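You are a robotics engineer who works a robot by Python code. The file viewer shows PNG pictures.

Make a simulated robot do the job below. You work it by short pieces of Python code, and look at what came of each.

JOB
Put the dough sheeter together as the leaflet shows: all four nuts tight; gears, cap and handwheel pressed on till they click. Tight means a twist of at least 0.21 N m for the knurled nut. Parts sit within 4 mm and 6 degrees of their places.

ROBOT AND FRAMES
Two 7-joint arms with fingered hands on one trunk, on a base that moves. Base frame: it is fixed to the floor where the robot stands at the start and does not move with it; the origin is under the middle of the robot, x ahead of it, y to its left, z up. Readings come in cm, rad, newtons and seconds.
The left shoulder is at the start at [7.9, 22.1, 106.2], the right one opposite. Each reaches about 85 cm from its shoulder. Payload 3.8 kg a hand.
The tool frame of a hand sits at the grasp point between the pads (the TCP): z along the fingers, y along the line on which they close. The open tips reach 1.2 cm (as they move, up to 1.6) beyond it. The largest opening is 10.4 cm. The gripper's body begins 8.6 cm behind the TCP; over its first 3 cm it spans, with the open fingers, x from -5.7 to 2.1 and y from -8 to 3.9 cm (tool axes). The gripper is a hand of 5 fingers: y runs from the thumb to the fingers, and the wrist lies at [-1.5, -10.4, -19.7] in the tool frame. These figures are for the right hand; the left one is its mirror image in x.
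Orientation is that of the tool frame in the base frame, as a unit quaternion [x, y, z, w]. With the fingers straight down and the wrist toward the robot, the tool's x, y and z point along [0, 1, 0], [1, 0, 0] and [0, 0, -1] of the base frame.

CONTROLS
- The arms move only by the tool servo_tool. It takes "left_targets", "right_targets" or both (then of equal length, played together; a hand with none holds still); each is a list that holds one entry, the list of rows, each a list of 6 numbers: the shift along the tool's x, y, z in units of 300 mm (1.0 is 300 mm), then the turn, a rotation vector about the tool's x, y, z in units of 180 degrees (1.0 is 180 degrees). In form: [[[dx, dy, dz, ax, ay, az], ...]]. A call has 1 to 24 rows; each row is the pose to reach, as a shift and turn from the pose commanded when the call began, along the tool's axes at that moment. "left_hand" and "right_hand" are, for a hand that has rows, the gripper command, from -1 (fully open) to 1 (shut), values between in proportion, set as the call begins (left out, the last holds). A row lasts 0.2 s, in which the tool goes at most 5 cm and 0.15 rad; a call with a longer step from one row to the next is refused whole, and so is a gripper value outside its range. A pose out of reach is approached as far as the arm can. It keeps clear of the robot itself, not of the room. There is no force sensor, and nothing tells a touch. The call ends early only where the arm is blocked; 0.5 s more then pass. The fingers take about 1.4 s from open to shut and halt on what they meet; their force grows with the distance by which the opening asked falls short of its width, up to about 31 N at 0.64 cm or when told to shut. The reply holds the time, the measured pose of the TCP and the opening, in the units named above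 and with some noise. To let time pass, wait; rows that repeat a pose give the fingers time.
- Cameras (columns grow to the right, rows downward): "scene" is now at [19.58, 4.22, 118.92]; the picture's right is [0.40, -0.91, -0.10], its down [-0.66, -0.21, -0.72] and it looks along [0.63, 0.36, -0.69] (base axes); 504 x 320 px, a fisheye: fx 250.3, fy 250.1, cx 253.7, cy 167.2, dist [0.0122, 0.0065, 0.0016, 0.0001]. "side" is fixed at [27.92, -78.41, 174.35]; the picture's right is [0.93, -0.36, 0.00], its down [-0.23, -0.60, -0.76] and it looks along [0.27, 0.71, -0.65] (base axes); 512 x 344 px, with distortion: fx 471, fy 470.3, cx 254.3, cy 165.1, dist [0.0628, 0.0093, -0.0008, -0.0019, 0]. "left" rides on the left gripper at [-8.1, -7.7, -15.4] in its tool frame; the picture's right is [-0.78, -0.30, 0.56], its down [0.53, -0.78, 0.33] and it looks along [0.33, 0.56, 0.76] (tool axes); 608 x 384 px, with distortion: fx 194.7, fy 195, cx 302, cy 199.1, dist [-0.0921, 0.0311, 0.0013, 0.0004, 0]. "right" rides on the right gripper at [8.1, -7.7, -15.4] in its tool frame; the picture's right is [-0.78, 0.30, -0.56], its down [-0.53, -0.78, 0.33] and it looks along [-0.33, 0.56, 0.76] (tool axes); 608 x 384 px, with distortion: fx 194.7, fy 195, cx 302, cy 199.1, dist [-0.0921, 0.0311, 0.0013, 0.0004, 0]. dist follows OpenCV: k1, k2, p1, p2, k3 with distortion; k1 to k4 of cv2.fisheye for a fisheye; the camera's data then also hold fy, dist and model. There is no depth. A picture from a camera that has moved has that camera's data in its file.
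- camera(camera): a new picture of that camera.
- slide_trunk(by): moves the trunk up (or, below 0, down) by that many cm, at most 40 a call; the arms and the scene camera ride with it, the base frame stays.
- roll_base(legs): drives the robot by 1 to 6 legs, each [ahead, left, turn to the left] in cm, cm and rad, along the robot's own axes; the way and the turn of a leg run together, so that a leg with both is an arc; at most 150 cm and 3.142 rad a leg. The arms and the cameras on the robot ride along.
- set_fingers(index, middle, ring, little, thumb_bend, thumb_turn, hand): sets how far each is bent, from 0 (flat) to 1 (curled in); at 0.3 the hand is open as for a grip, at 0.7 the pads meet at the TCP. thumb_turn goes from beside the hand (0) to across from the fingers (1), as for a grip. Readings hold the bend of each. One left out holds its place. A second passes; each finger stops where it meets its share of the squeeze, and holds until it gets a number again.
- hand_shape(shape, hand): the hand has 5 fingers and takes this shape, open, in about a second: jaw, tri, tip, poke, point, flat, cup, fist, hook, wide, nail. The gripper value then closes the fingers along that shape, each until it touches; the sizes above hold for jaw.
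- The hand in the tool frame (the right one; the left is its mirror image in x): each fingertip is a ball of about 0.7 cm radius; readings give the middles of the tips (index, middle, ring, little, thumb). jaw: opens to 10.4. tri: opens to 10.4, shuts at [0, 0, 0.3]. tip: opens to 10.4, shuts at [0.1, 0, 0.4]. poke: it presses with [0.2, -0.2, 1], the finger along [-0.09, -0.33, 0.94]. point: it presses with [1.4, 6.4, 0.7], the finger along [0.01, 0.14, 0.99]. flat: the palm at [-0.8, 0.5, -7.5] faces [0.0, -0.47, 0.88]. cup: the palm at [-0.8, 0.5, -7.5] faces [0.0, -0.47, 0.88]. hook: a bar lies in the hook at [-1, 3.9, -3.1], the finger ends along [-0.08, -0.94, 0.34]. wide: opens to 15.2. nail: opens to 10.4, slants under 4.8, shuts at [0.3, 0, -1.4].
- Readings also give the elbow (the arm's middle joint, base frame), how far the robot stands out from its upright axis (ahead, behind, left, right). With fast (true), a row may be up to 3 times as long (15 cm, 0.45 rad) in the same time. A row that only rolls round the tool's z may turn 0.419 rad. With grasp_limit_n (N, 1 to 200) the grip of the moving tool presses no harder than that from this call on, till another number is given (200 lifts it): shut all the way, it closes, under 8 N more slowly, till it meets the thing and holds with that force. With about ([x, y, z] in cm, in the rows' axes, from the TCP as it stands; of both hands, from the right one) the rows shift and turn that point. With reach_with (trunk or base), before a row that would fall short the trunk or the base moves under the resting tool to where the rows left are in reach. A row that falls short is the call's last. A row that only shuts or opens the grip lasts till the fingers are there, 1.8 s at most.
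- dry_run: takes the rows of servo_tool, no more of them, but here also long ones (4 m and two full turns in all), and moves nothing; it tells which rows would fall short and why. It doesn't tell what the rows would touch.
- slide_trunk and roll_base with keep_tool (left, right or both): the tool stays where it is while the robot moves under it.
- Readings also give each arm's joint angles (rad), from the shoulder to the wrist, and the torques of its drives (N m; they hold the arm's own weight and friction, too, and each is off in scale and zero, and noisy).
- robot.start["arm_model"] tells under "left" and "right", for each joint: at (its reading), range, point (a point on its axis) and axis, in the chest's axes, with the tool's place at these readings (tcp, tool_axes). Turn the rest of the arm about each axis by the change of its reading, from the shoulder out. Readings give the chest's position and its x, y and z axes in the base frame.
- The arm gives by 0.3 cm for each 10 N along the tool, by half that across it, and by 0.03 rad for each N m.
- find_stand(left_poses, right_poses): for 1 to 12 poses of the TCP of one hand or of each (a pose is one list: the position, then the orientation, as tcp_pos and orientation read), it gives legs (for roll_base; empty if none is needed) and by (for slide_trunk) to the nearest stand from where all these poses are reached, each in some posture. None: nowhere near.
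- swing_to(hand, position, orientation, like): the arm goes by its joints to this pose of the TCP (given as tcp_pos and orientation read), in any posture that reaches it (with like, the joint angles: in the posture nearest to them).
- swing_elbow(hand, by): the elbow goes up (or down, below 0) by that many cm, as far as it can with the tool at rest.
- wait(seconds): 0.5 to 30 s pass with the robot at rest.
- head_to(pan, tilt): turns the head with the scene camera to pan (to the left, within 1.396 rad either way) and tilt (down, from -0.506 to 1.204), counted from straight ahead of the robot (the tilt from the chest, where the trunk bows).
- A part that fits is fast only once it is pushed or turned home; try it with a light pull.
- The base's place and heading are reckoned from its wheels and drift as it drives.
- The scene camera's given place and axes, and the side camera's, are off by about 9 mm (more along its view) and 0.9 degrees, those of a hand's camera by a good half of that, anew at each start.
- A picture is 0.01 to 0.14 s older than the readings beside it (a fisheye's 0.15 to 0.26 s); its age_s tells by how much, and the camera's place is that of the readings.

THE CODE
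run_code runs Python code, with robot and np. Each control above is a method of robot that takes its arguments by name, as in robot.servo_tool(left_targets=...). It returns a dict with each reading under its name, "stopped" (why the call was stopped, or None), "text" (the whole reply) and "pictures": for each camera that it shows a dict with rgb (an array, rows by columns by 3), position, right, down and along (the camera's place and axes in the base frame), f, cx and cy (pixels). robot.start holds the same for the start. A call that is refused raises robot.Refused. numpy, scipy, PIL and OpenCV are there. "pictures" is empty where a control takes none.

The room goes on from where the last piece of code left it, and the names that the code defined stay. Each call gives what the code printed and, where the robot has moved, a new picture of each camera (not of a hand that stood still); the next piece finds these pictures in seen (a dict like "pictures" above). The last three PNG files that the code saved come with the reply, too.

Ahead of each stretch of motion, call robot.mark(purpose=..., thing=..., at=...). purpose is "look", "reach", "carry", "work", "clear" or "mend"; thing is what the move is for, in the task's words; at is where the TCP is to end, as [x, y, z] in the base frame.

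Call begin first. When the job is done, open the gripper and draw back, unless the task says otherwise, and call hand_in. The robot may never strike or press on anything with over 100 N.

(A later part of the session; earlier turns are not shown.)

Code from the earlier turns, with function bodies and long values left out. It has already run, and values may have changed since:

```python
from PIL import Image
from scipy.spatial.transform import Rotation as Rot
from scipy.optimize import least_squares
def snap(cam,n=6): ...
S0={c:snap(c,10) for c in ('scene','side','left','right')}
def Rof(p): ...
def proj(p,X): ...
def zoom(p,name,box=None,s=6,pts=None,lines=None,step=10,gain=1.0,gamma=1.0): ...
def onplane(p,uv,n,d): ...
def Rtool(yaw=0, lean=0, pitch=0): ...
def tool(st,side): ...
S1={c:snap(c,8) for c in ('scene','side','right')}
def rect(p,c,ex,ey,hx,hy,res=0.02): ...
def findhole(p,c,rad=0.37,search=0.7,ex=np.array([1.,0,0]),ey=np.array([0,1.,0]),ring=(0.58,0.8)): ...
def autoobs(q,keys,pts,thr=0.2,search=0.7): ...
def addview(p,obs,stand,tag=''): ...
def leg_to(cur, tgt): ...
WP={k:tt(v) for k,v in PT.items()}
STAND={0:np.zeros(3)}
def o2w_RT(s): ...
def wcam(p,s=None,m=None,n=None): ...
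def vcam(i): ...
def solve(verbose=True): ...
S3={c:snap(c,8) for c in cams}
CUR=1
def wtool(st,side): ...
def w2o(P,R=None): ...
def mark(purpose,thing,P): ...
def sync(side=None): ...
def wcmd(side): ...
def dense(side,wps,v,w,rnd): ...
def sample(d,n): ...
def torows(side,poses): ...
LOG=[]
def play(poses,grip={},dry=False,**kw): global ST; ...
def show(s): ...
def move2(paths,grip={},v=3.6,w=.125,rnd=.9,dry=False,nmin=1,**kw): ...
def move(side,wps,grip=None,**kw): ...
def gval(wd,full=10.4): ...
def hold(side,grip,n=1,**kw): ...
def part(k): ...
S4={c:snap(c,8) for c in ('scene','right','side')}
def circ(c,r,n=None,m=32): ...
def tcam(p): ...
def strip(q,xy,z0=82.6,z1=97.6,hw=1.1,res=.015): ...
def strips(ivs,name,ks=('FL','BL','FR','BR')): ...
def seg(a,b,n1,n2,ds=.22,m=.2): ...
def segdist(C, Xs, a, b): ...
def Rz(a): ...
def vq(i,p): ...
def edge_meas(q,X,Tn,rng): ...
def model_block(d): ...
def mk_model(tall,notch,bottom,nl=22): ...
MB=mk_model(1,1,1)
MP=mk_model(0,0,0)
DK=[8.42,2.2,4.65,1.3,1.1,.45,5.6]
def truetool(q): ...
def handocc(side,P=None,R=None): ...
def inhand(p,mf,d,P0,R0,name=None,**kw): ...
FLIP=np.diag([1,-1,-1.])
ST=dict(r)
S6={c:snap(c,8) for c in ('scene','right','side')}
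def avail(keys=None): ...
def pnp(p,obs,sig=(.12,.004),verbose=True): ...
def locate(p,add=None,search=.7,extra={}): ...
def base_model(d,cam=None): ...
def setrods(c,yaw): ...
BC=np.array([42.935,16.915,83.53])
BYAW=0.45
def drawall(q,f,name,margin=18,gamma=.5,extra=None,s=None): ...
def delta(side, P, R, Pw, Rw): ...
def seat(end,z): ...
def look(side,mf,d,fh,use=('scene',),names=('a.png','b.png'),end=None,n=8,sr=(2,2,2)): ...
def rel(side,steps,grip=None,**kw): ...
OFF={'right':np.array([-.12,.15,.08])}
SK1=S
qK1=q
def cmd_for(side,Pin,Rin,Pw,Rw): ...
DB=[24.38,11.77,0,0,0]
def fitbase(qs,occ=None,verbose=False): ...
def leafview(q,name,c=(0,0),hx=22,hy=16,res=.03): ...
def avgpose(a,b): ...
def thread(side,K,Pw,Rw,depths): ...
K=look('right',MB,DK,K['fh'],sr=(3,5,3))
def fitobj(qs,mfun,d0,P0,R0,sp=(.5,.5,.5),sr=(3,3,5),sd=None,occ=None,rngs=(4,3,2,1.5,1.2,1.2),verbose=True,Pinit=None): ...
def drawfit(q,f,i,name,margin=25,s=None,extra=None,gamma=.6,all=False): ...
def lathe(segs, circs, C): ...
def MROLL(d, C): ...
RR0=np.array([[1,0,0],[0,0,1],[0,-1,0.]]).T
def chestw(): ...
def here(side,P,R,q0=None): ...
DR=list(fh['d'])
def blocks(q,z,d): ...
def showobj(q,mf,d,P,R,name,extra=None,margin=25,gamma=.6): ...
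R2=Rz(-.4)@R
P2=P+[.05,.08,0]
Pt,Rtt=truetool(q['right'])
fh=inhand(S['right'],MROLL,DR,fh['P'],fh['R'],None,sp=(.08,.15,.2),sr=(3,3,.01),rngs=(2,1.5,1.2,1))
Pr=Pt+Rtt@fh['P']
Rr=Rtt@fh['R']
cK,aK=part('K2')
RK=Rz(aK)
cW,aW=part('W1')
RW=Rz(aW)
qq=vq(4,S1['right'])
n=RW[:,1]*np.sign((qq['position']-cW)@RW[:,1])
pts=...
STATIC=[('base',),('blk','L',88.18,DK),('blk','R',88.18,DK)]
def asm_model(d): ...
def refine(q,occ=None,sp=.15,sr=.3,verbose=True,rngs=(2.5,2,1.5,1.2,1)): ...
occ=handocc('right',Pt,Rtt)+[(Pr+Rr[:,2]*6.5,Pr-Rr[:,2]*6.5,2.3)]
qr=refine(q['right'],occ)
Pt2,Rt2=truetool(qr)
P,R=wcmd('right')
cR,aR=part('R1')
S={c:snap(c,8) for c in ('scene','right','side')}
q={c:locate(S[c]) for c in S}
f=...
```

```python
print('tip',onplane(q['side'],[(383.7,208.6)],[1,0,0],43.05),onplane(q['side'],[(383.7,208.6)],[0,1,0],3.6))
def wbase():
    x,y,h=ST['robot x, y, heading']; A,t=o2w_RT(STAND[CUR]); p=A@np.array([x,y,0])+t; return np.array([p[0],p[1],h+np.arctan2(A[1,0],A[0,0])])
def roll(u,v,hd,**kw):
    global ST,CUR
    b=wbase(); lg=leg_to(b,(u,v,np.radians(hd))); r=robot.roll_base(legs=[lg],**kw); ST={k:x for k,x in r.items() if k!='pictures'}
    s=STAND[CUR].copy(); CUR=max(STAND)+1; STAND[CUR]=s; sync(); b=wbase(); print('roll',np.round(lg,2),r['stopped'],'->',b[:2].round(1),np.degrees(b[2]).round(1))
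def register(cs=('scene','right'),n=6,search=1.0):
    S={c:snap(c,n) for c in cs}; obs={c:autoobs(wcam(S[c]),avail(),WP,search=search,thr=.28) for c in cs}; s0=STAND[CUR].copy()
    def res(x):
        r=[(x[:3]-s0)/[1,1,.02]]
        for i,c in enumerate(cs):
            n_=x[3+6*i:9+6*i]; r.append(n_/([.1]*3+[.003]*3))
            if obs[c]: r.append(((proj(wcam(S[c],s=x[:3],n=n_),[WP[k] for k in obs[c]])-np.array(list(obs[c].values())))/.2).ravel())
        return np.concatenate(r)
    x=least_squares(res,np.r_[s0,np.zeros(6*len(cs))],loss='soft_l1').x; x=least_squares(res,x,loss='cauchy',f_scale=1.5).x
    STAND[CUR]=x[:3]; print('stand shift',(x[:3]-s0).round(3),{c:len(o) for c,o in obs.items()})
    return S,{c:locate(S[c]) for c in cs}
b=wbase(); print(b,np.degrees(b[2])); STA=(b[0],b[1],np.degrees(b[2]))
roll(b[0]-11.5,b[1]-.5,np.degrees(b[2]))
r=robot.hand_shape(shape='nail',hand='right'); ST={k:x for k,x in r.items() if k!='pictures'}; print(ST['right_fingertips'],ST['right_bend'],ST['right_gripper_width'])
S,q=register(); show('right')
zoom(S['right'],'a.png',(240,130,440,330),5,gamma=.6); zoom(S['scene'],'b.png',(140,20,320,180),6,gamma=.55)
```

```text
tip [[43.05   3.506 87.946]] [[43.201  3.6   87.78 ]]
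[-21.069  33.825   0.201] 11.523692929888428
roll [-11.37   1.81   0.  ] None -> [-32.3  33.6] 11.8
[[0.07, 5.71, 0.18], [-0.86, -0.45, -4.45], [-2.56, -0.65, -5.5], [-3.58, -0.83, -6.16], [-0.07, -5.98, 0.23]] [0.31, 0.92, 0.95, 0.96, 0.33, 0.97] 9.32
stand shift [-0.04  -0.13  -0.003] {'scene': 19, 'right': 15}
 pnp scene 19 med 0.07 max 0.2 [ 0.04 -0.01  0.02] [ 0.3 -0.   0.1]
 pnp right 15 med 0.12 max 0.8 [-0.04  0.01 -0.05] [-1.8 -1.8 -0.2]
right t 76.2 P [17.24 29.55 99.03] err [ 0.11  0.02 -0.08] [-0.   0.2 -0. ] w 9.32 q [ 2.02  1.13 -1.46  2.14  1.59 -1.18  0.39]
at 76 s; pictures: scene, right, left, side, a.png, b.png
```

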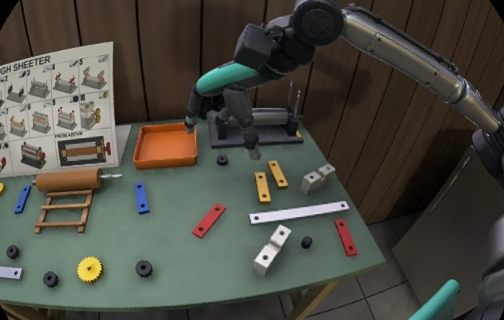

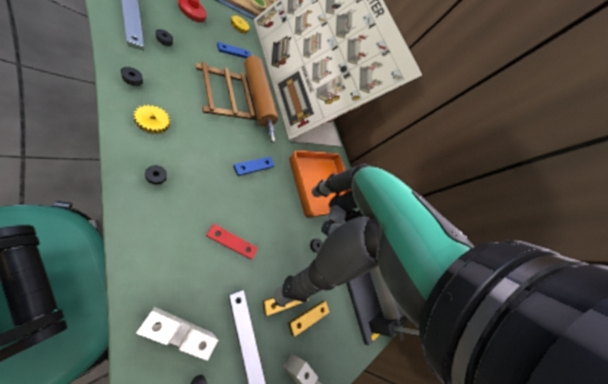

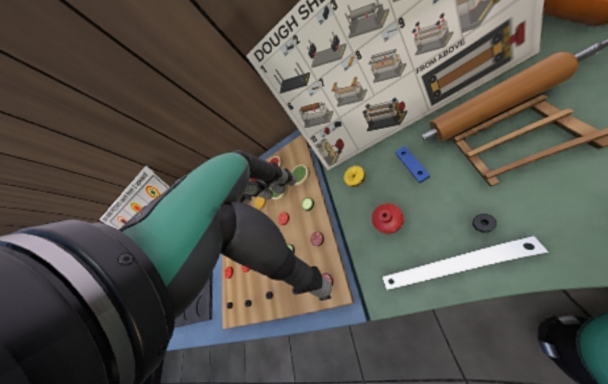

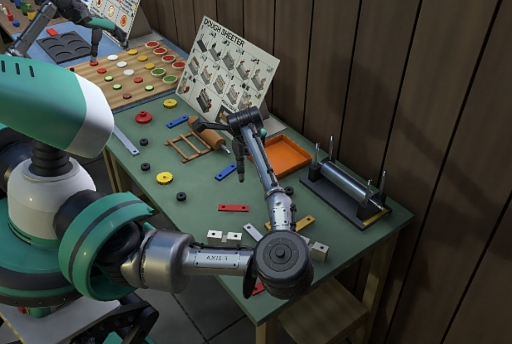

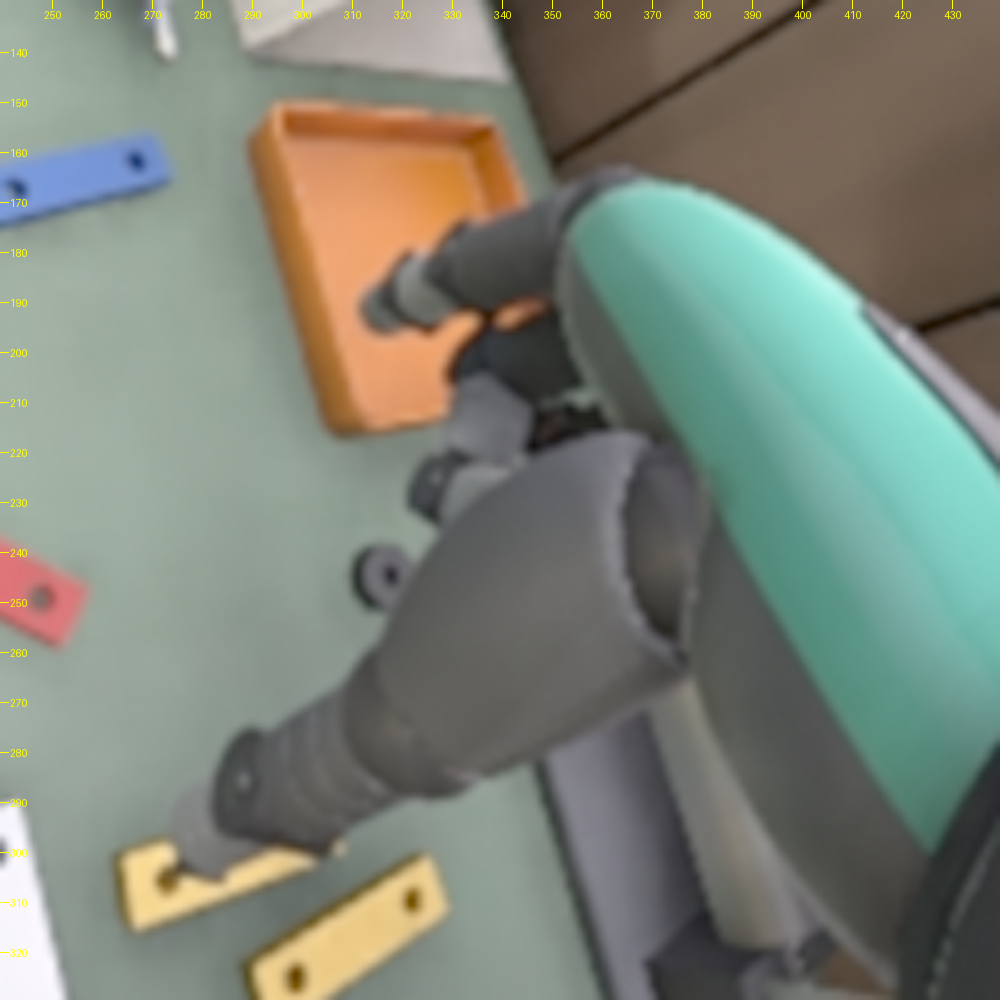

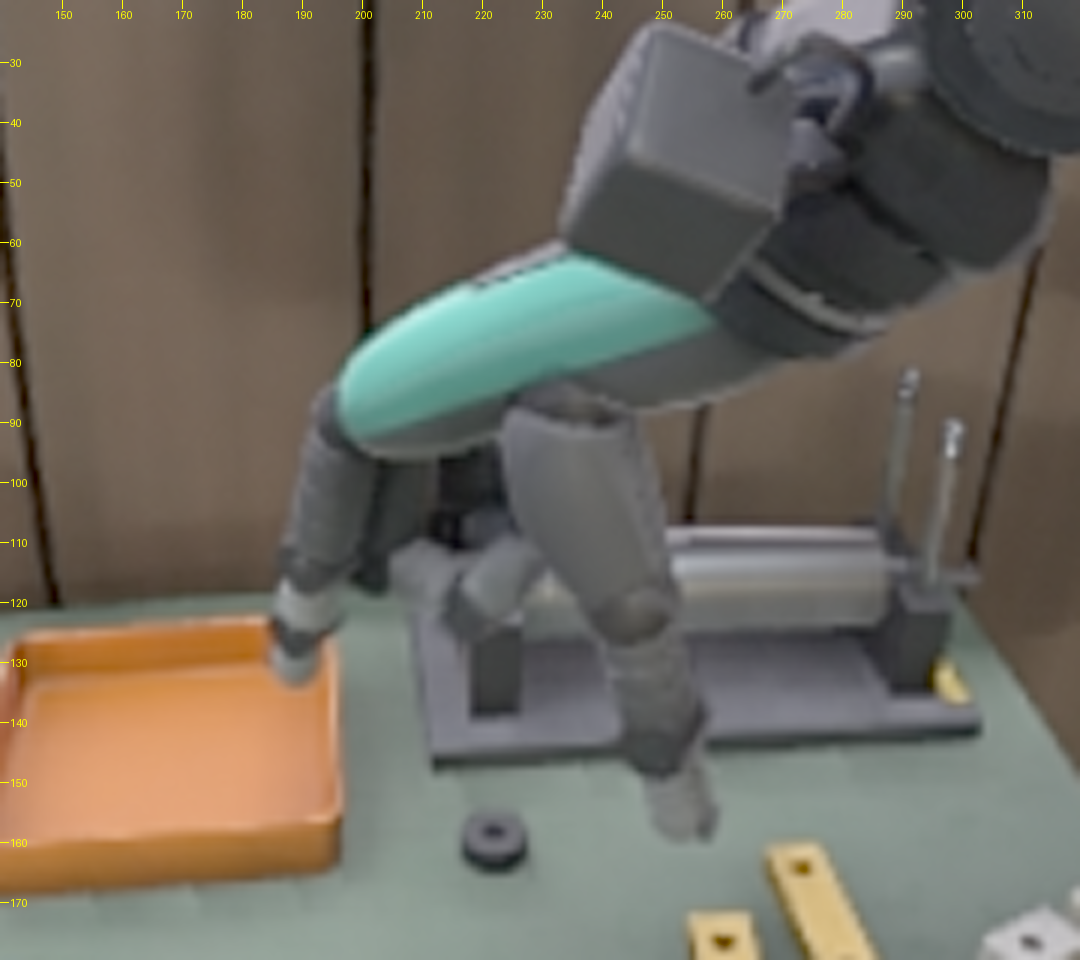

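```python
sd=snap('side',10); qd=locate(sd)
zoom(sd,'a.png',(295,135,405,235),11,gamma=.5)
qs=[qd,q['scene'],q['right'],qr]
for e in 'LR':
    f=fitobj(qs,MB,DK,seat(e,88.18),Rz(BYAW),sp=(.05,.05,.3),sr=(.1,.1,.5),sd=[0,0,.3,0,0,0,0],rngs=(2,1.5,1.2,1),occ=[((43,24,87.6),(43,10,87.6),2.3)]); print(e,f['P'],f['d'][2])
f=fitobj([qd,q['scene']],MROLL,DR,np.r_[BC[:2]+[.03,0],87.6],Rz(BYAW)@RR0,sp=(.08,.3,.3),sr=(1,.3,.01),sd=[.1,0,0,0,0,0,0],rngs=(2,1.5,1.2,1)); print(f['P'],f['R'][:,2])
drawfit(qd,f,0,'b.png',margin=12,all=True,extra=blocks(qd,88.18,DK)); drawfit(q['scene'],f,1,'c.png',margin=12,all=True,extra=blocks(q['scene'],88.18,DK))
```

```text
pnp side 14 med 0.07 max 0.2 [-0.  0.  0.] [0. 0. 0.]
fit n [103, 80, 32, 81] med 0.21 px dP [ 0.02 -0.    0.11] dR [-0.  -0.   0.2] sd [0.01 0.01 0.02] [0.1 0.1 0.1] d [8.42 2.2  4.73 1.3  1.1  0.45 5.6 ]
L [42.879 26.432 88.295] 4.729106391171215
fit n [95, 87, 93, 69] med 0.19 px dP [-0.02  0.02  0.15] dR [ 0.  -0.  -0.1] sd [0.01 0.02 0.02] [0.1 0.1 0.2] d [8.42 2.2  4.78 1.3  1.1  0.45 5.6 ]
R [42.988  7.416 88.331] 4.777989561858388
fit n [123, 115] med 0.23 px dP [ 0.08 -0.04  0.02] dR [-0.3 -0.1  0. ] sd [0.04 0.04 0.02] [0.2 0.2 0. ] d [ 2.21 16.2   0.5   2.6   0.38  5.2   2.4 ]
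[43.041 16.9   87.558] [ 0.007 -1.     0.005]
at 79 s; pictures: a.png, b.png, c.png
```

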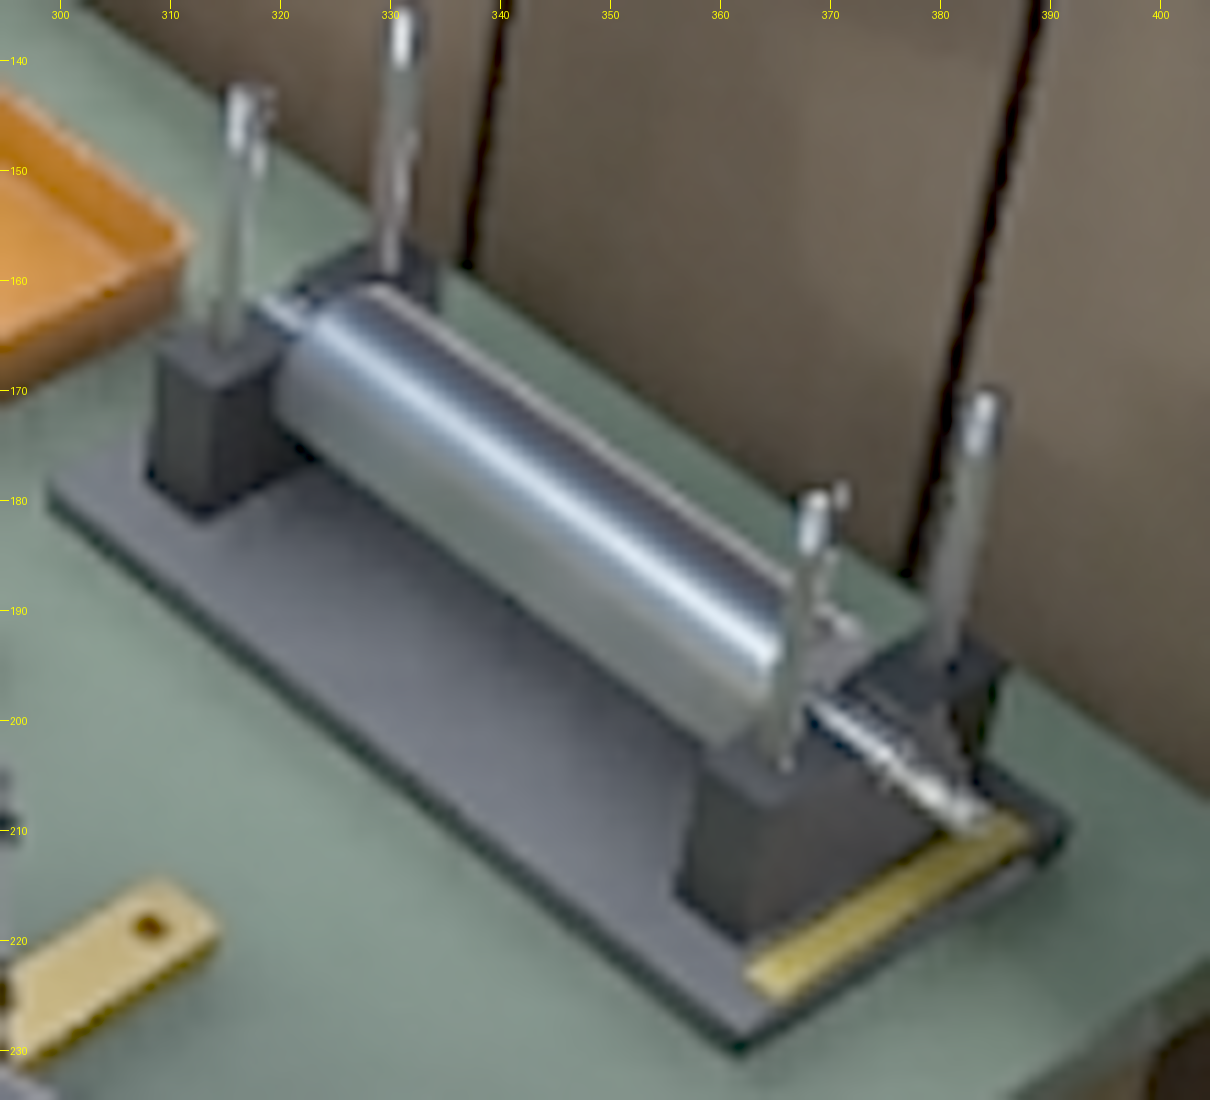

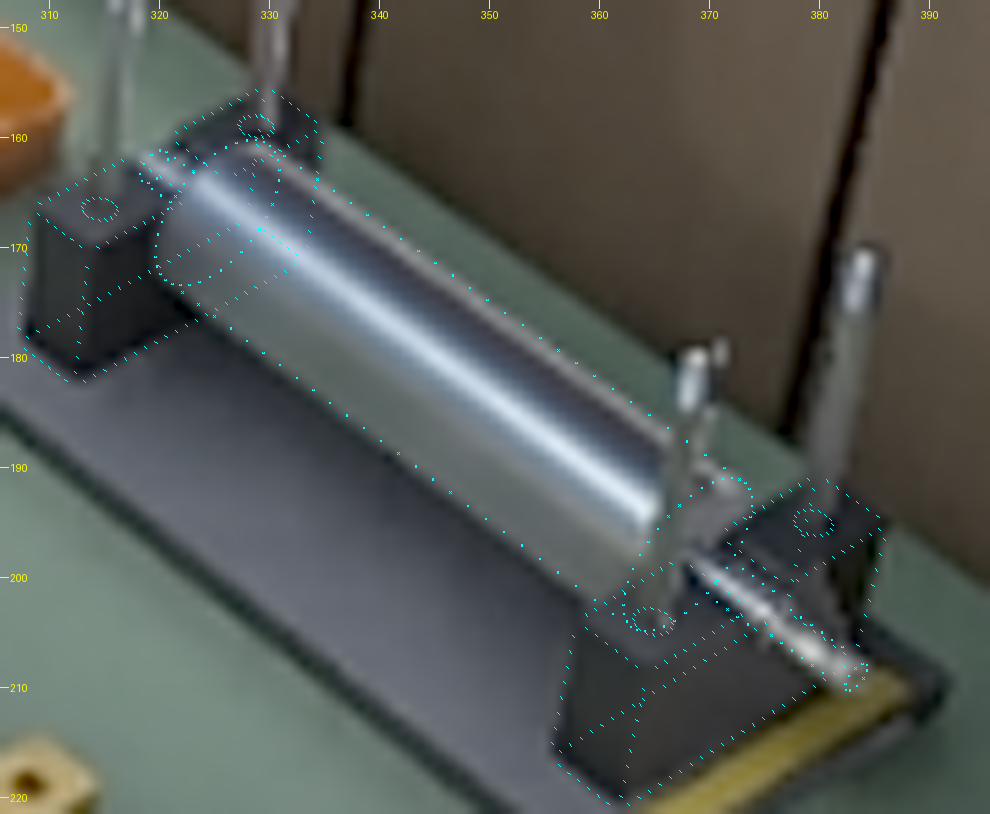

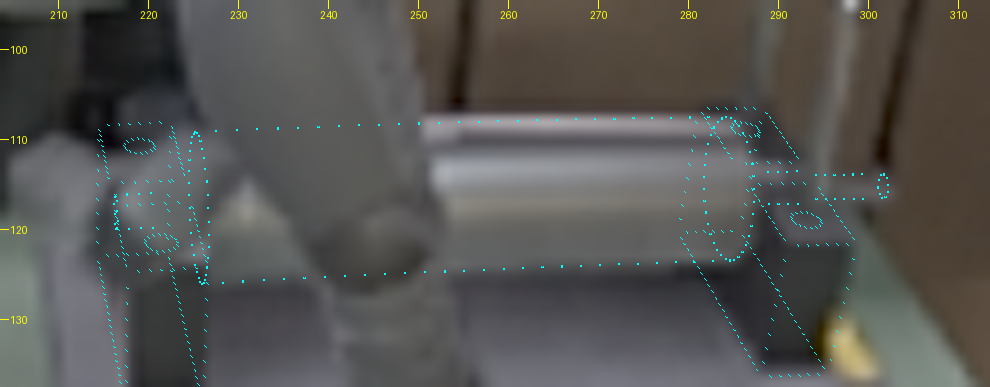

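```python
DK[2]=4.75; DR[0]=2.2; ZK=88.3; STATIC=[('base',),('blk','L',ZK,DK),('blk','R',ZK,DK)]
print({k:WP[k][2].round(2) for k in ('R1a','Y1a','B1a','U1a','N4','W1a','K1a','G1','LBL','LBR','fFL')})
MP2=mk_model(0,0,1)
cR,aR=part('R1'); DS=[8.35,2.15,.3,0,0,.47,5.6]
qs=[qK1,K['q']['right'],q['right'],q['scene'],vq(3,S0['right']),vq(8,S3['right'])]
fR1=fitobj(qs,MP,DS,cR,Rz(aR),sp=(.1,.1,.2),sr=(.1,.1,1),sd=[.1,.1,0,0,0,.1,0],rngs=(2,1.5,1.2,1)); print(fR1['P'])
c2,a2=part('R2'); fR2=fitobj([vq(13,S6['right']),q['scene'],vq(3,S0['right']),vq(4,S1['right']),qd,vq(0,S0['scene'])],MP,fR1['d'],c2,Rz(a2),sp=(.1,.1,.2),sr=(.1,.1,1),rngs=(2,1.5,1.2,1)); print(fR2['P'])
def wall(qq,c,R,off,name,hx=5.5):
    n=R[:,1]*np.sign((qq['position']-c)@R[:,1]); I=rect(qq,c+off*n+[0,0,-.5],R[:,0],np.array([0,0,-1.]),hx,1.2,.01)[0]
    I=(255*np.clip(I/255,0,1)**.7).astype(np.uint8)
    for z in np.arange(0,1.3,.2): I[int(70+z*100),::14]=(0,255,255)
    return I
cY,aY=part('Y1'); cB,aB=part('B1'); cW,aW=part('W1')
Image.fromarray(np.vstack([wall(vq(4,S1['right']),fR1['P'],fR1['R'],1.08,''),wall(vq(3,S0['right']),fR1['P'],fR1['R'],1.08,''),wall(qd,fR2['P'],fR2['R'],1.08,''),wall(vq(13,S6['right']),cY,Rz(aY),1.08,''),wall(qd,cY,Rz(aY),1.08,''),wall(vq(4,S1['right']),cW+[0,0,-3.4],Rz(aW),1.1,'')])).save('a.png')
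zoom(SK1['right'],'b.png',(105,160,215,290),8,gamma=.8)
```

```text
{'R1a': np.float64(82.62), 'Y1a': np.float64(83.15), 'B1a': np.float64(82.92), 'U1a': np.float64(82.91), 'N4': np.float64(83.58), 'W1a': np.float64(86.05), 'K1a': np.float64(86.78), 'G1': np.float64(83.18), 'LBL': np.float64(82.35), 'LBR': np.float64(82.17), 'fFL': np.float64(83.52)}
fit n [88, 84, 88, 88, 88, 88] med 0.15 px dP [-0.    0.04 -0.06] dR [ 0.  -0.1 -0.1] sd [0.01 0.   0.01] [0.1 0.1 0.1] d [8.26 2.09 0.3  0.   0.   0.48 5.6 ]
[15.271 31.718 82.566]
fit n [36, 88, 88, 88, 52, 88] med 0.13 px dP [-0.01  0.   -0.05] dR [-0.   0.  -0.2] sd [0.01 0.01 0.01] [0.1 0.1 0.1] d 
[ 6.919  6.581 82.554]
at 79 s; pictures: a.png, b.png
```

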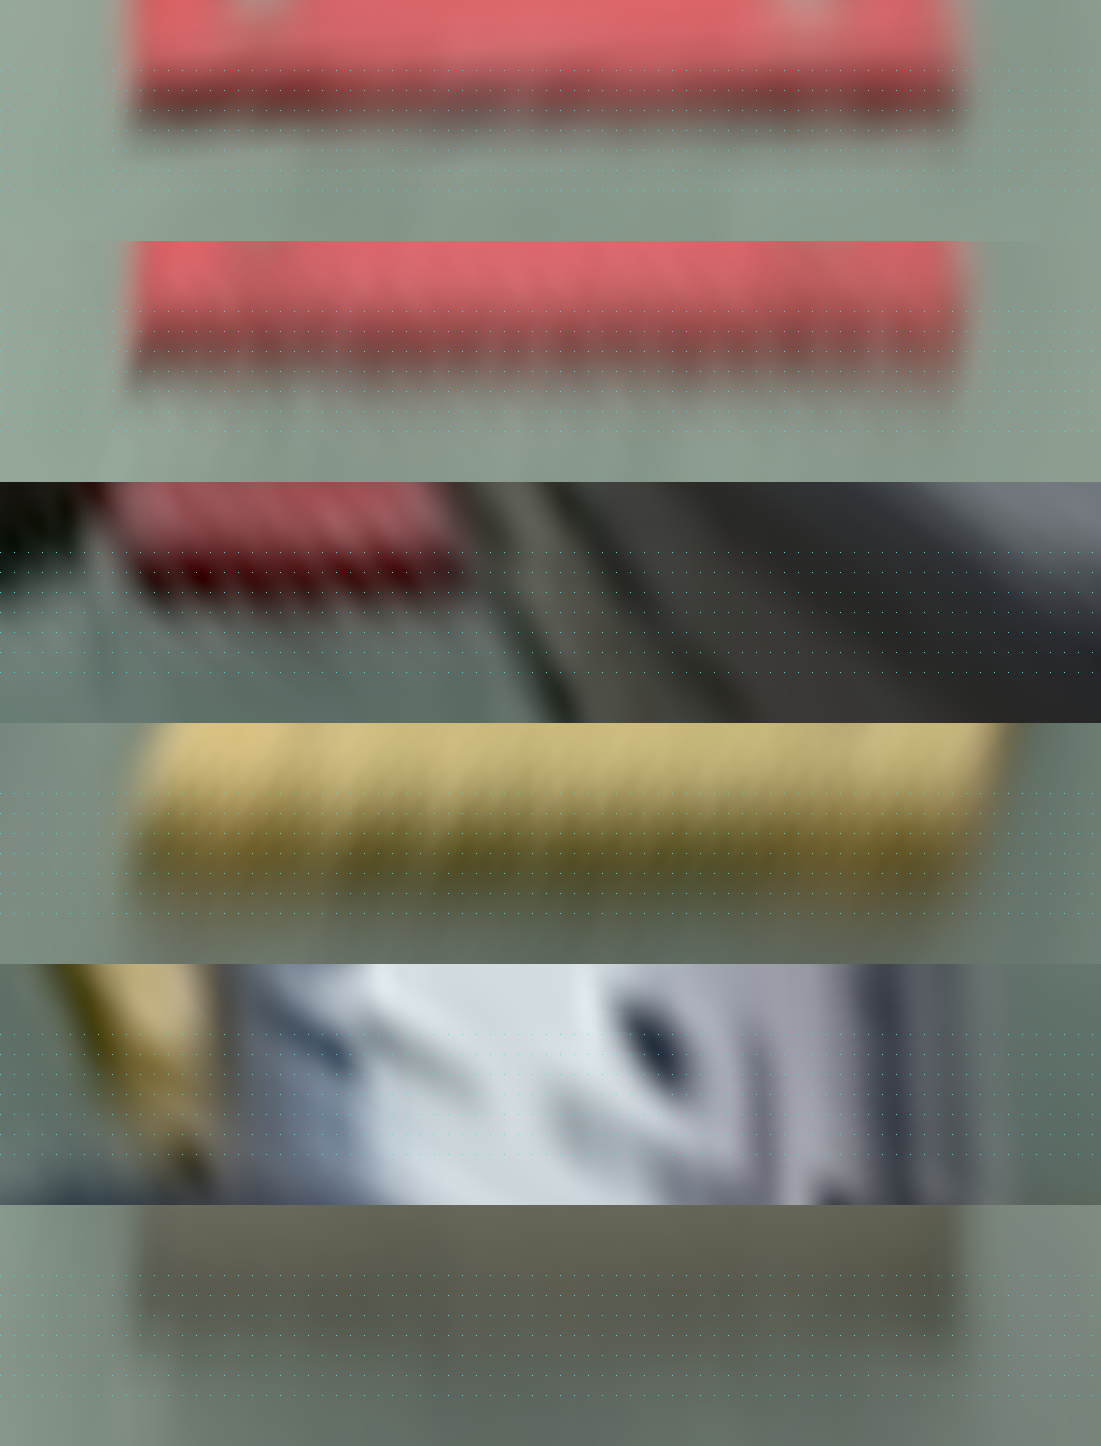

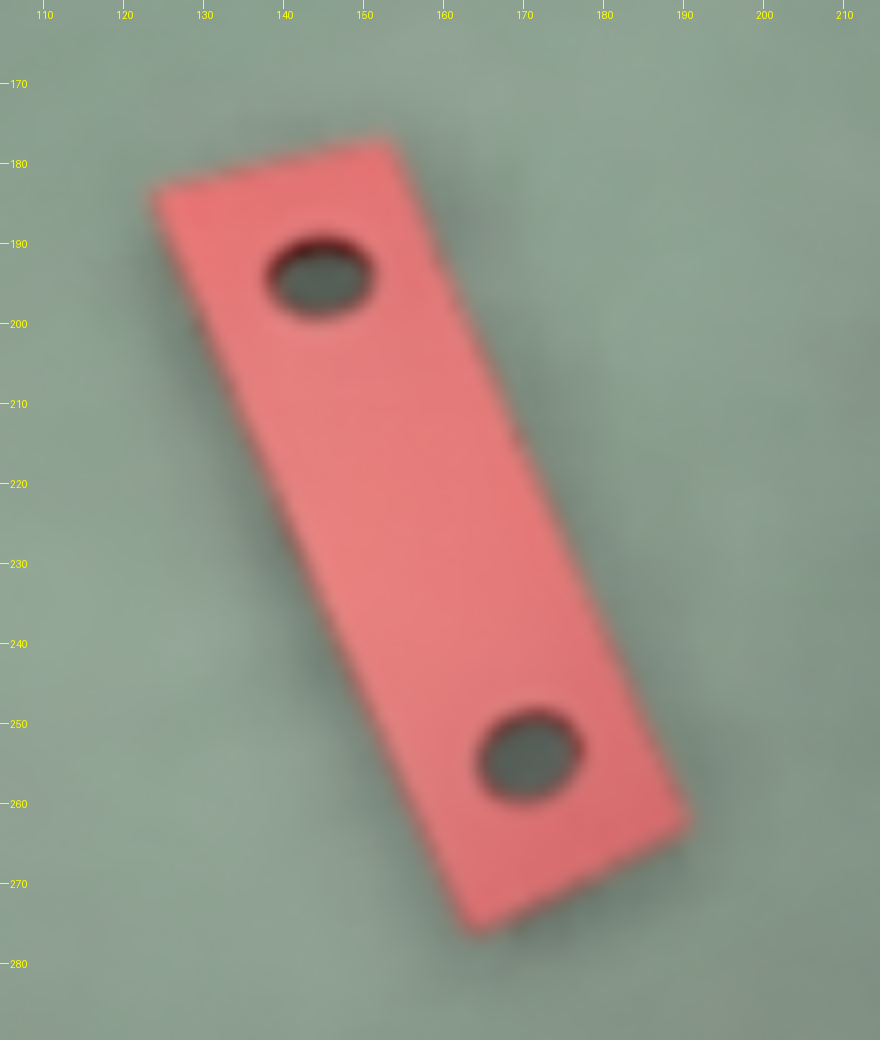

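```python
ZTAB=82.1; DS=[8.3,2.1,.48,0,0,.48,5.6]
def shape(side,sh):
    global ST
    r=robot.hand_shape(shape=sh,hand=side); ST={k:x for k,x in r.items() if k!='pictures'}
def setoff(side,q):
    Pt,Rtt=truetool(q); Pc,Rc=wcmd(side); OFF[side]=Pt-Pc; print(' off',OFF[side].round(2),np.degrees(Rot.from_matrix(Rtt@Rc.T).as_rotvec()).round(2)); return Pt,Rtt
setoff('right',q['right'])
Rg=Rtool(aR+90); Pg=np.r_[(fR1['P']-2.0*Rg[:,0])[:2],ZTAB+1.0]-OFF['right']
mark('reach','red shim',Pg); shape('right','tri')
move('right',[(Pg+[0,0,4],Rg),(Pg+[0,0,.8],Rg,.5),(Pg,Rg,.12)],grip=gval(3.5),v=3); print(ST['right_joint torques'],ST['right_fingertips'])
S={c:snap(c,8) for c in ('scene','right')}; q={c:locate(S[c]) for c in S}; Pt,Rtt=truetool(q['right']); print(Pt,Rtt.T@(fR1['P']-Pt))
fh=inhand(S['right'],MP,DS,Rtt.T@(fR1['P']-Pt),FLIP,'a.png',sp=(.3,.3,.3),sr=(.5,.5,2))
zoom(S['scene'],'b.png',(160,150,280,255),9,gamma=.7)
```

```text
off [ 0.15  0.07 -0.11] [-0.17 -0.03  0.1 ]
right t 82.1 P [16.75 30.31 83.23] err [ 0.1  -0.06  0.02] [-0.3  0.  -0.3] w 3.48 q [ 1.74  1.14 -1.66  2.21  1.16 -0.89  0.52]
[12.54, 0.21, 8.79, -0.3, -0.04, 0.53, -0.08] [[0.93, 2.39, 0.33], [-0.93, 2.35, 0.41], [-2.56, -0.65, -5.5], [-3.63, -0.82, -6.11], [0.05, -2.46, 0.33]]
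 pnp scene 16 med 0.07 max 0.2 [ 0.05 -0.01  0.01] [0.2 0.2 0.2]
 pnp right 8 med 0.11 max 0.9 [-0.03 -0.05 -0.03] [ 0.9 -1.  -0.5]
[16.769 30.429 83.203] [1.978 0.019 0.632]
fit n [77] med 0.11 px dP [-0.01  0.   -0.03] dR [-0.4 -0.3  0.2] sd [0.02 0.03 0.07] [0.5 0.5 0.3] d 
 in tool [1.96 0.01 0.66] rot [-0.4 -0.3  0.2]
at 82 s; pictures: scene, right, side, a.png, b.png
```

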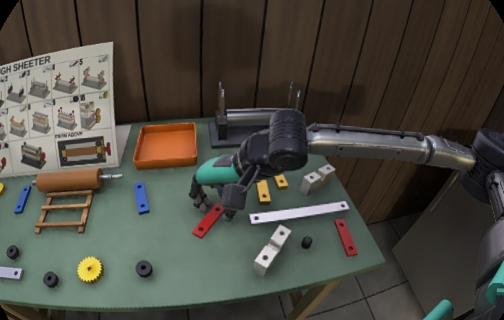

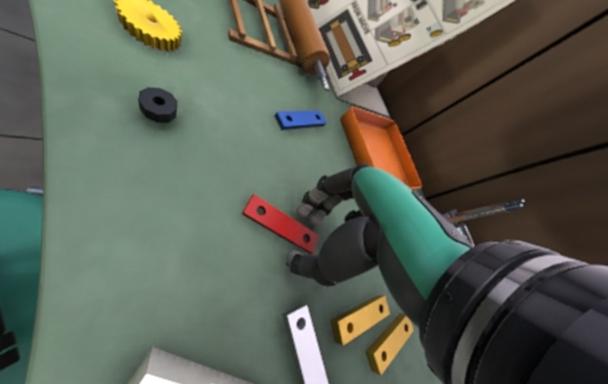

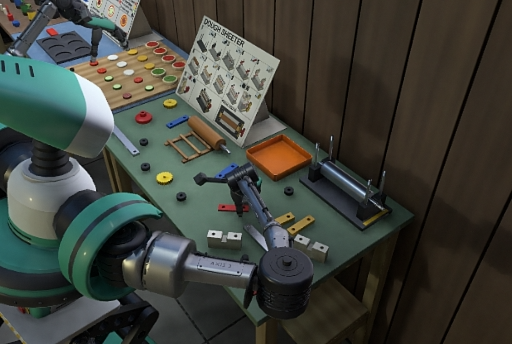

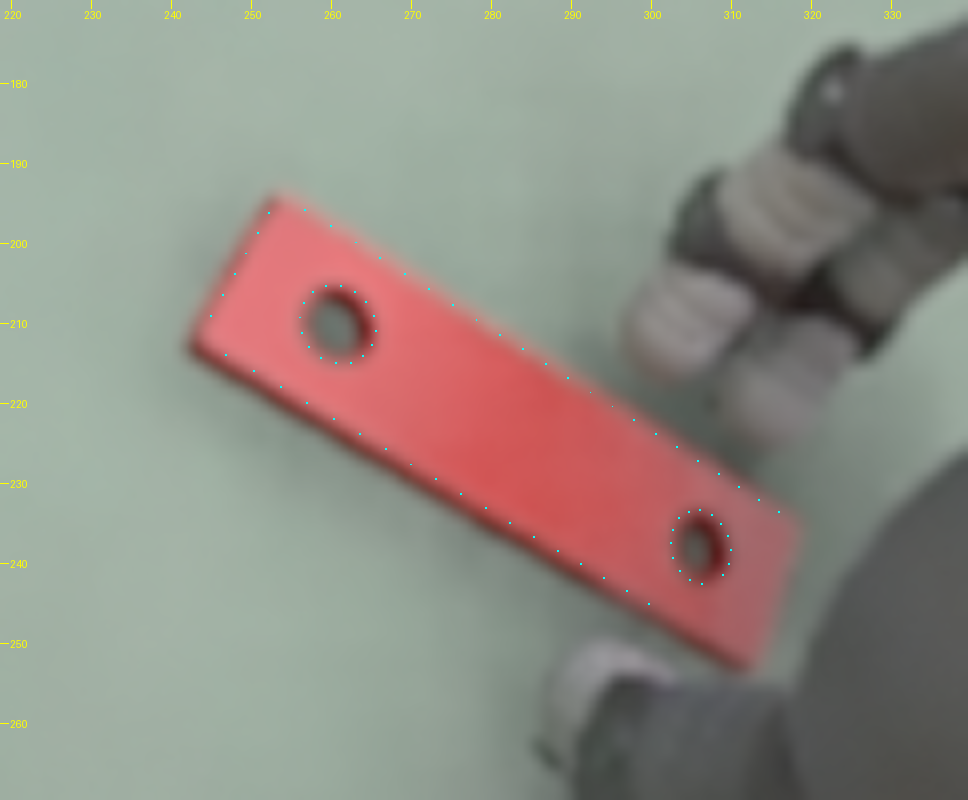

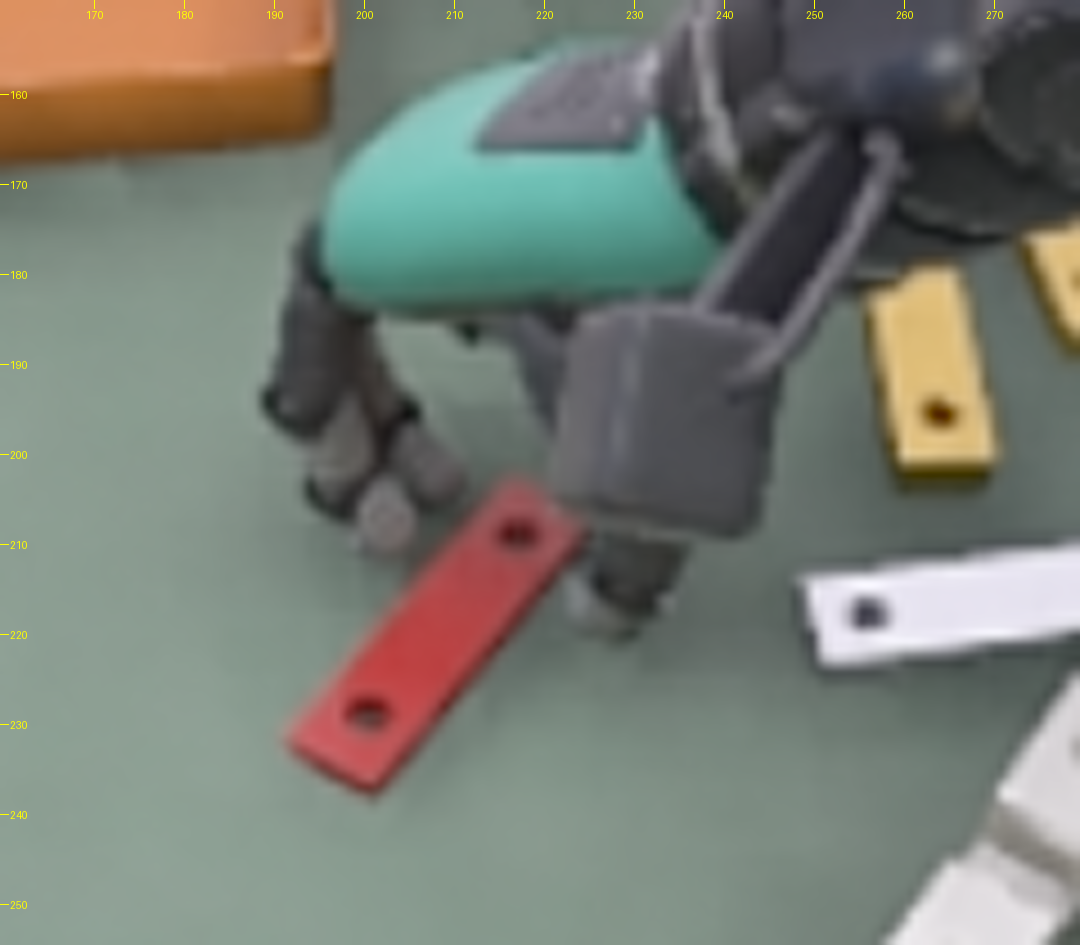

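```python
rel('right',[(0,0,-.12),(0,0,-.22)]); print(ST['right_joint torques'],ST['right_fingertips'])
hold('right',1.0,grasp_limit_n=9); print(ST['right_joint torques'],ST['right_fingertips'])
mark('carry','red shim',seat('L',90))
rel('right',[(0,0,.4),(0,0,1.1),(0,0,2.0),(0,0,3.0)]); print(ST['right_joint torques'],ST['right_fingertips'])
s=snap('right',8); fh=inhand(s,MP,DS,fh['P']+[0,0,-.15],fh['R'],'a.png',sp=(.3,.3,.3),sr=(5,5,3))
```

```text
right t 82.5 P [16.76 30.33 83.21] err [ 0.11 -0.03  0.22] [-0.3  0.  -0.3] w 3.52 q [ 1.74  1.14 -1.66  2.21  1.16 -0.89  0.52]
[10.83, 0.14, 7.67, -0.55, -0.17, 0.42, -0.08] [[0.93, 2.39, 0.33], [-0.93, 2.35, 0.41], [-2.56, -0.65, -5.5], [-3.63, -0.82, -6.11], [-0.01, -2.57, 0.35]]
right t 83.2 P [16.71 30.3  83.21] err [ 0.06 -0.07  0.22] [-0.4  0.2 -0.3] w 2.54 q [ 1.74  1.14 -1.66  2.21  1.17 -0.89  0.52]
[10.9, 0.08, 7.61, -0.59, -0.26, 0.51, -0.02] [[0.89, 1.79, 0.41], [-0.83, 1.62, 0.39], [-2.56, -0.65, -5.5], [-3.63, -0.82, -6.11], [-0.04, -2.24, 0.31]]
right t 84.5 P [16.58 30.25 85.94] err [-0.07 -0.11 -0.05] [-0.2  0.1 -0.1] w 0.26 q [ 1.78  1.15 -1.61  2.22  1.24 -0.95  0.5 ]
[12.73, 0.02, 9.24, -0.82, -0.15, 0.66, -0.05] [[0.88, 0.66, 0.41], [-0.94, 0.49, 0.43], [-2.56, -0.65, -5.5], [-3.7, -0.85, -6.19], [-0.01, -1.11, 0.28]]
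fit n [31] med 0.44 px dP [ 0.03 -0.17 -0.02] dR [4.3 6.5 4.3] sd [0.05 0.11 0.24] [2.8 3.7 1.7] d 
 in tool [1.99 0.19 0.52] rot [3.9 6.2 4.4]
at 85 s; pictures: scene, right, side, a.png
```

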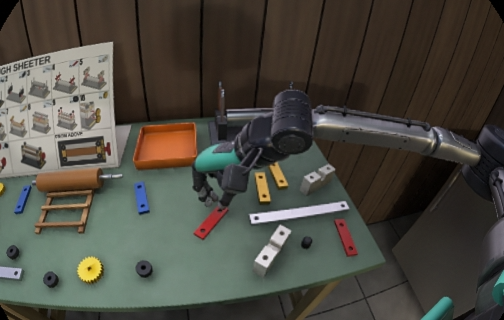

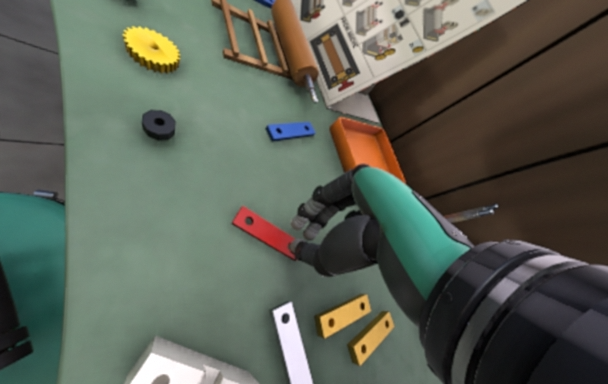

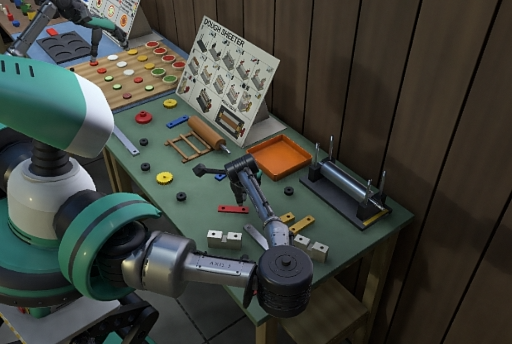

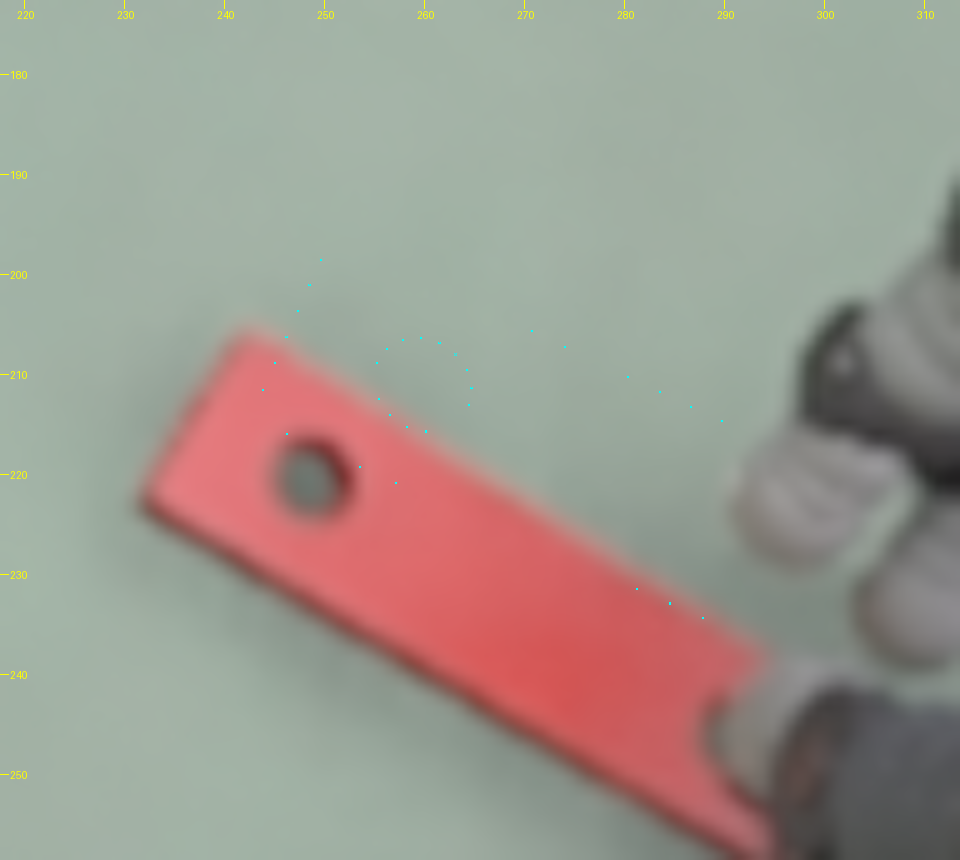

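```python
q=locate(s); qs_=locate(snap('scene',6)); Pt,Rtt=setoff('right',q)
fR1=fitobj([q,qs_],MP,DS,fR1['P'],fR1['R'],sp=(.5,.5,.03),sr=(.1,.1,5),occ=handocc('right',Pt,Rtt)); aR=np.degrees(np.arctan2(fR1['R'][1,0],fR1['R'][0,0])); print(fR1['P'],aR)
Rg=Rtool(aR+90); P,R=wcmd('right'); Pg=np.r_[(fR1['P']-2.0*Rg[:,0])[:2]-OFF['right'][:2],83.22]; print(P,Pg)
mark('mend','red shim',Pg)
play({'right':[(Pg+[0,0,d],Rg) for d in (2.7,2.5,2.2,1.7,1.1,.6,.25,.05,0)]},{'right':gval(3.4)}); print(ST['right_joint torques'],ST['right_fingertips'])
def close(side,F,wmax,tries=3):
    hold(side,1.0,grasp_limit_n=F)
    for i in range(tries):
        if ST[side+'_gripper_width']<wmax: break
        waitr(.5); print('  w',ST[side+'_gripper_width'])
    print(ST[side+'_joint torques'],ST[side+'_fingertips'])
def waitr(t):
    global ST
    r=robot.wait(seconds=t); ST={k:x for k,x in r.items() if k!='pictures'}
close('right',10,2.05)
s=snap('right',8); fh=inhand(s,MP,DS,(2,0,.62),FLIP,'a.png',sp=(.3,.3,.3),sr=(5,5,3))
```

```text
pnp right 8 med 0.05 max 0.9 [-0.05 -0.02 -0.08] [ 0.4 -0.5 -0.6]
 pnp scene 17 med 0.07 max 0.2 [ 0.02 -0.02  0.02] [ 0.2 -0.2  0.2]
 off [ 0.13  0.02 -0.02] [-0.23 -0.01 -0.15]
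fit n [42, 55] med 0.25 px dP [ 0.01 -0.19 -0.01] dR [ 0.  -0.   4.9] sd [0.02 0.02 0.03] [0.1 0.1 0.4] d 
[15.155 31.564 82.559] -35.192075956074845
[16.649 30.363 85.994] [16.662 30.394 83.22 ]
right t 86.8 P [16.76 30.4  83.24] err [0.1  0.   0.02] [-0.3 -0.  -0.2] w 3.48 q [ 1.72  1.15 -1.64  2.18  1.24 -0.87  0.38]
[12.45, 1.41, 9.12, -0.06, -0.03, 0.55, -0.1] [[0.84, 2.45, 0.44], [-0.89, 2.38, 0.36], [-2.56, -0.65, -5.5], [-3.7, -0.85, -6.19], [-0.02, -2.48, 0.27]]
right t 87.5 P [16.74 30.35 83.27] err [ 0.08 -0.04  0.05] [-0.4  0.  -0.2] w 2.23 q [ 1.72  1.15 -1.64  2.18  1.25 -0.87  0.38]
  w 1.49
[11.94, 1.55, 8.42, -0.08, -0.14, 0.49, -0.08] [[0.92, 1.42, 0.45], [-0.86, 1.32, 0.4], [-2.56, -0.65, -5.5], [-3.7, -0.85, -6.19], [-0.01, -1.96, 0.27]]
fit n [62] med 0.09 px dP [ 0.    0.22 -0.05] dR [-1.9 -1.3 -3.5] sd [0.04 0.07 0.14] [1.5 1.5 0.8] d 
 in tool [ 2.   -0.22  0.67] rot [-1.9 -1.3 -3.5]
at 88 s; pictures: scene, right, side, a.png
```

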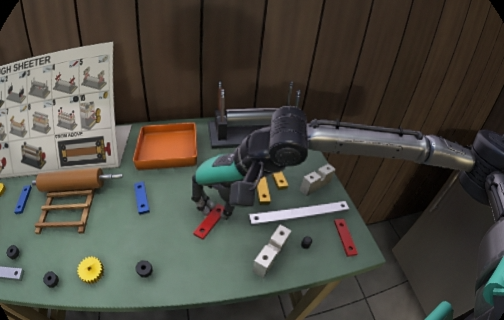

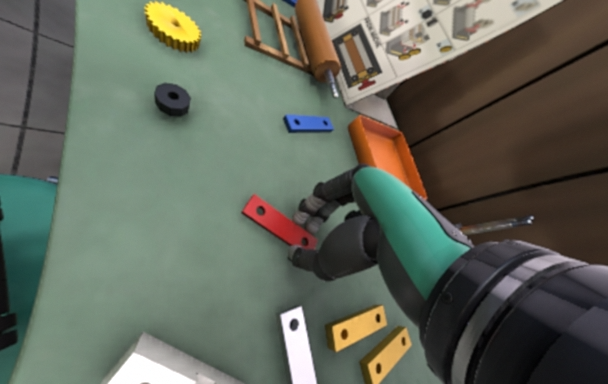

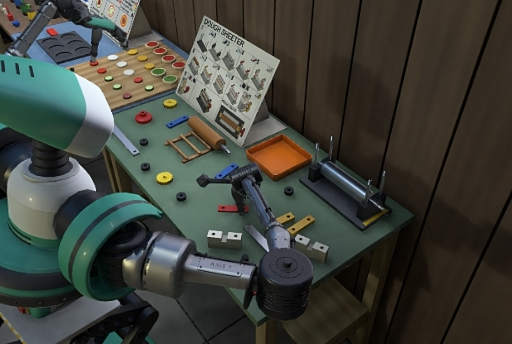

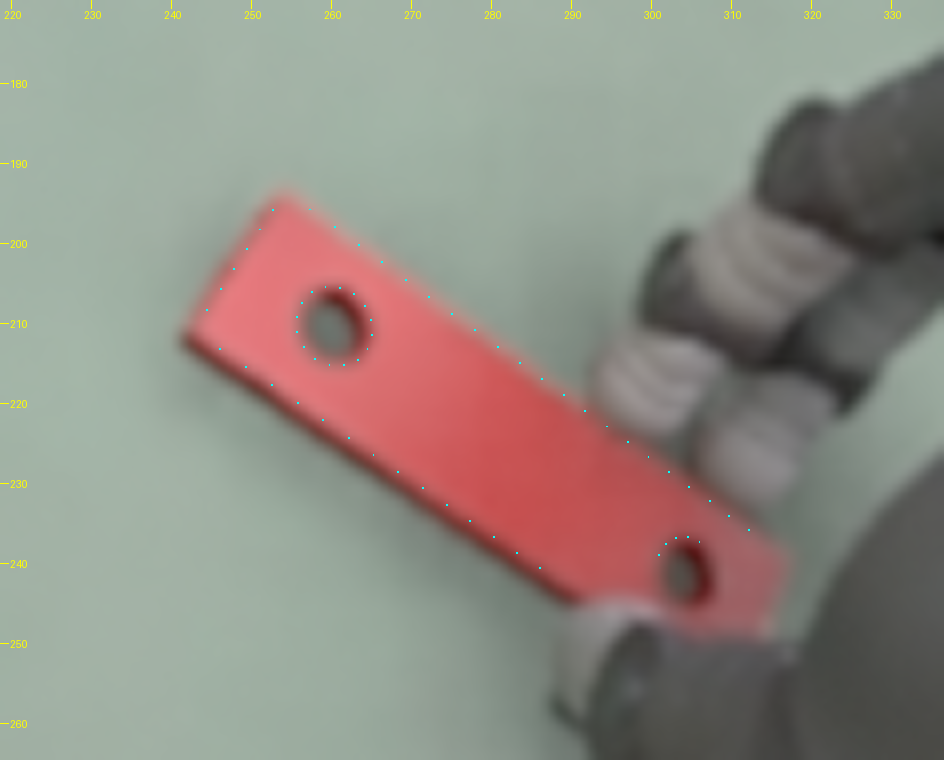

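```python
mark('carry','red shim',seat('L',90))
rel('right',[(0,0,.3),(0,0,.9),(0,0,1.7),(0,0,2.5)]); print(ST['right_joint torques'],ST['right_fingertips'])
s=snap('right',8); fh=inhand(s,MP,DS,fh['P'],fh['R'],'a.png',sp=(.3,.3,.3),sr=(8,8,3))
```

```text
right t 89.3 P [16.8  30.33 85.77] err [ 0.13 -0.06  0.05] [-0.3 -0.  -0.2] w 1.17 q [ 1.79  1.15 -1.63  2.19  1.31 -0.91  0.36]
[12.81, 0.21, 9.56, -0.64, -0.02, 0.68, -0.04] [[0.79, 0.85, 0.33], [-0.73, 1.29, 0.43], [-2.54, -0.47, -6.44], [-3.75, -0.66, -6.86], [0.07, -1.11, 0.2]]
fit n [33] med 0.43 px dP [ 0.16  0.13 -0.15] dR [ 5.9 -4.3 -2.7] sd [0.06 0.12 0.25] [2.2 3.1 1.7] d 
 in tool [ 2.17 -0.34  0.83] rot [ 3.9 -5.8 -6. ]
at 89 s; pictures: scene, right, side, a.png
```

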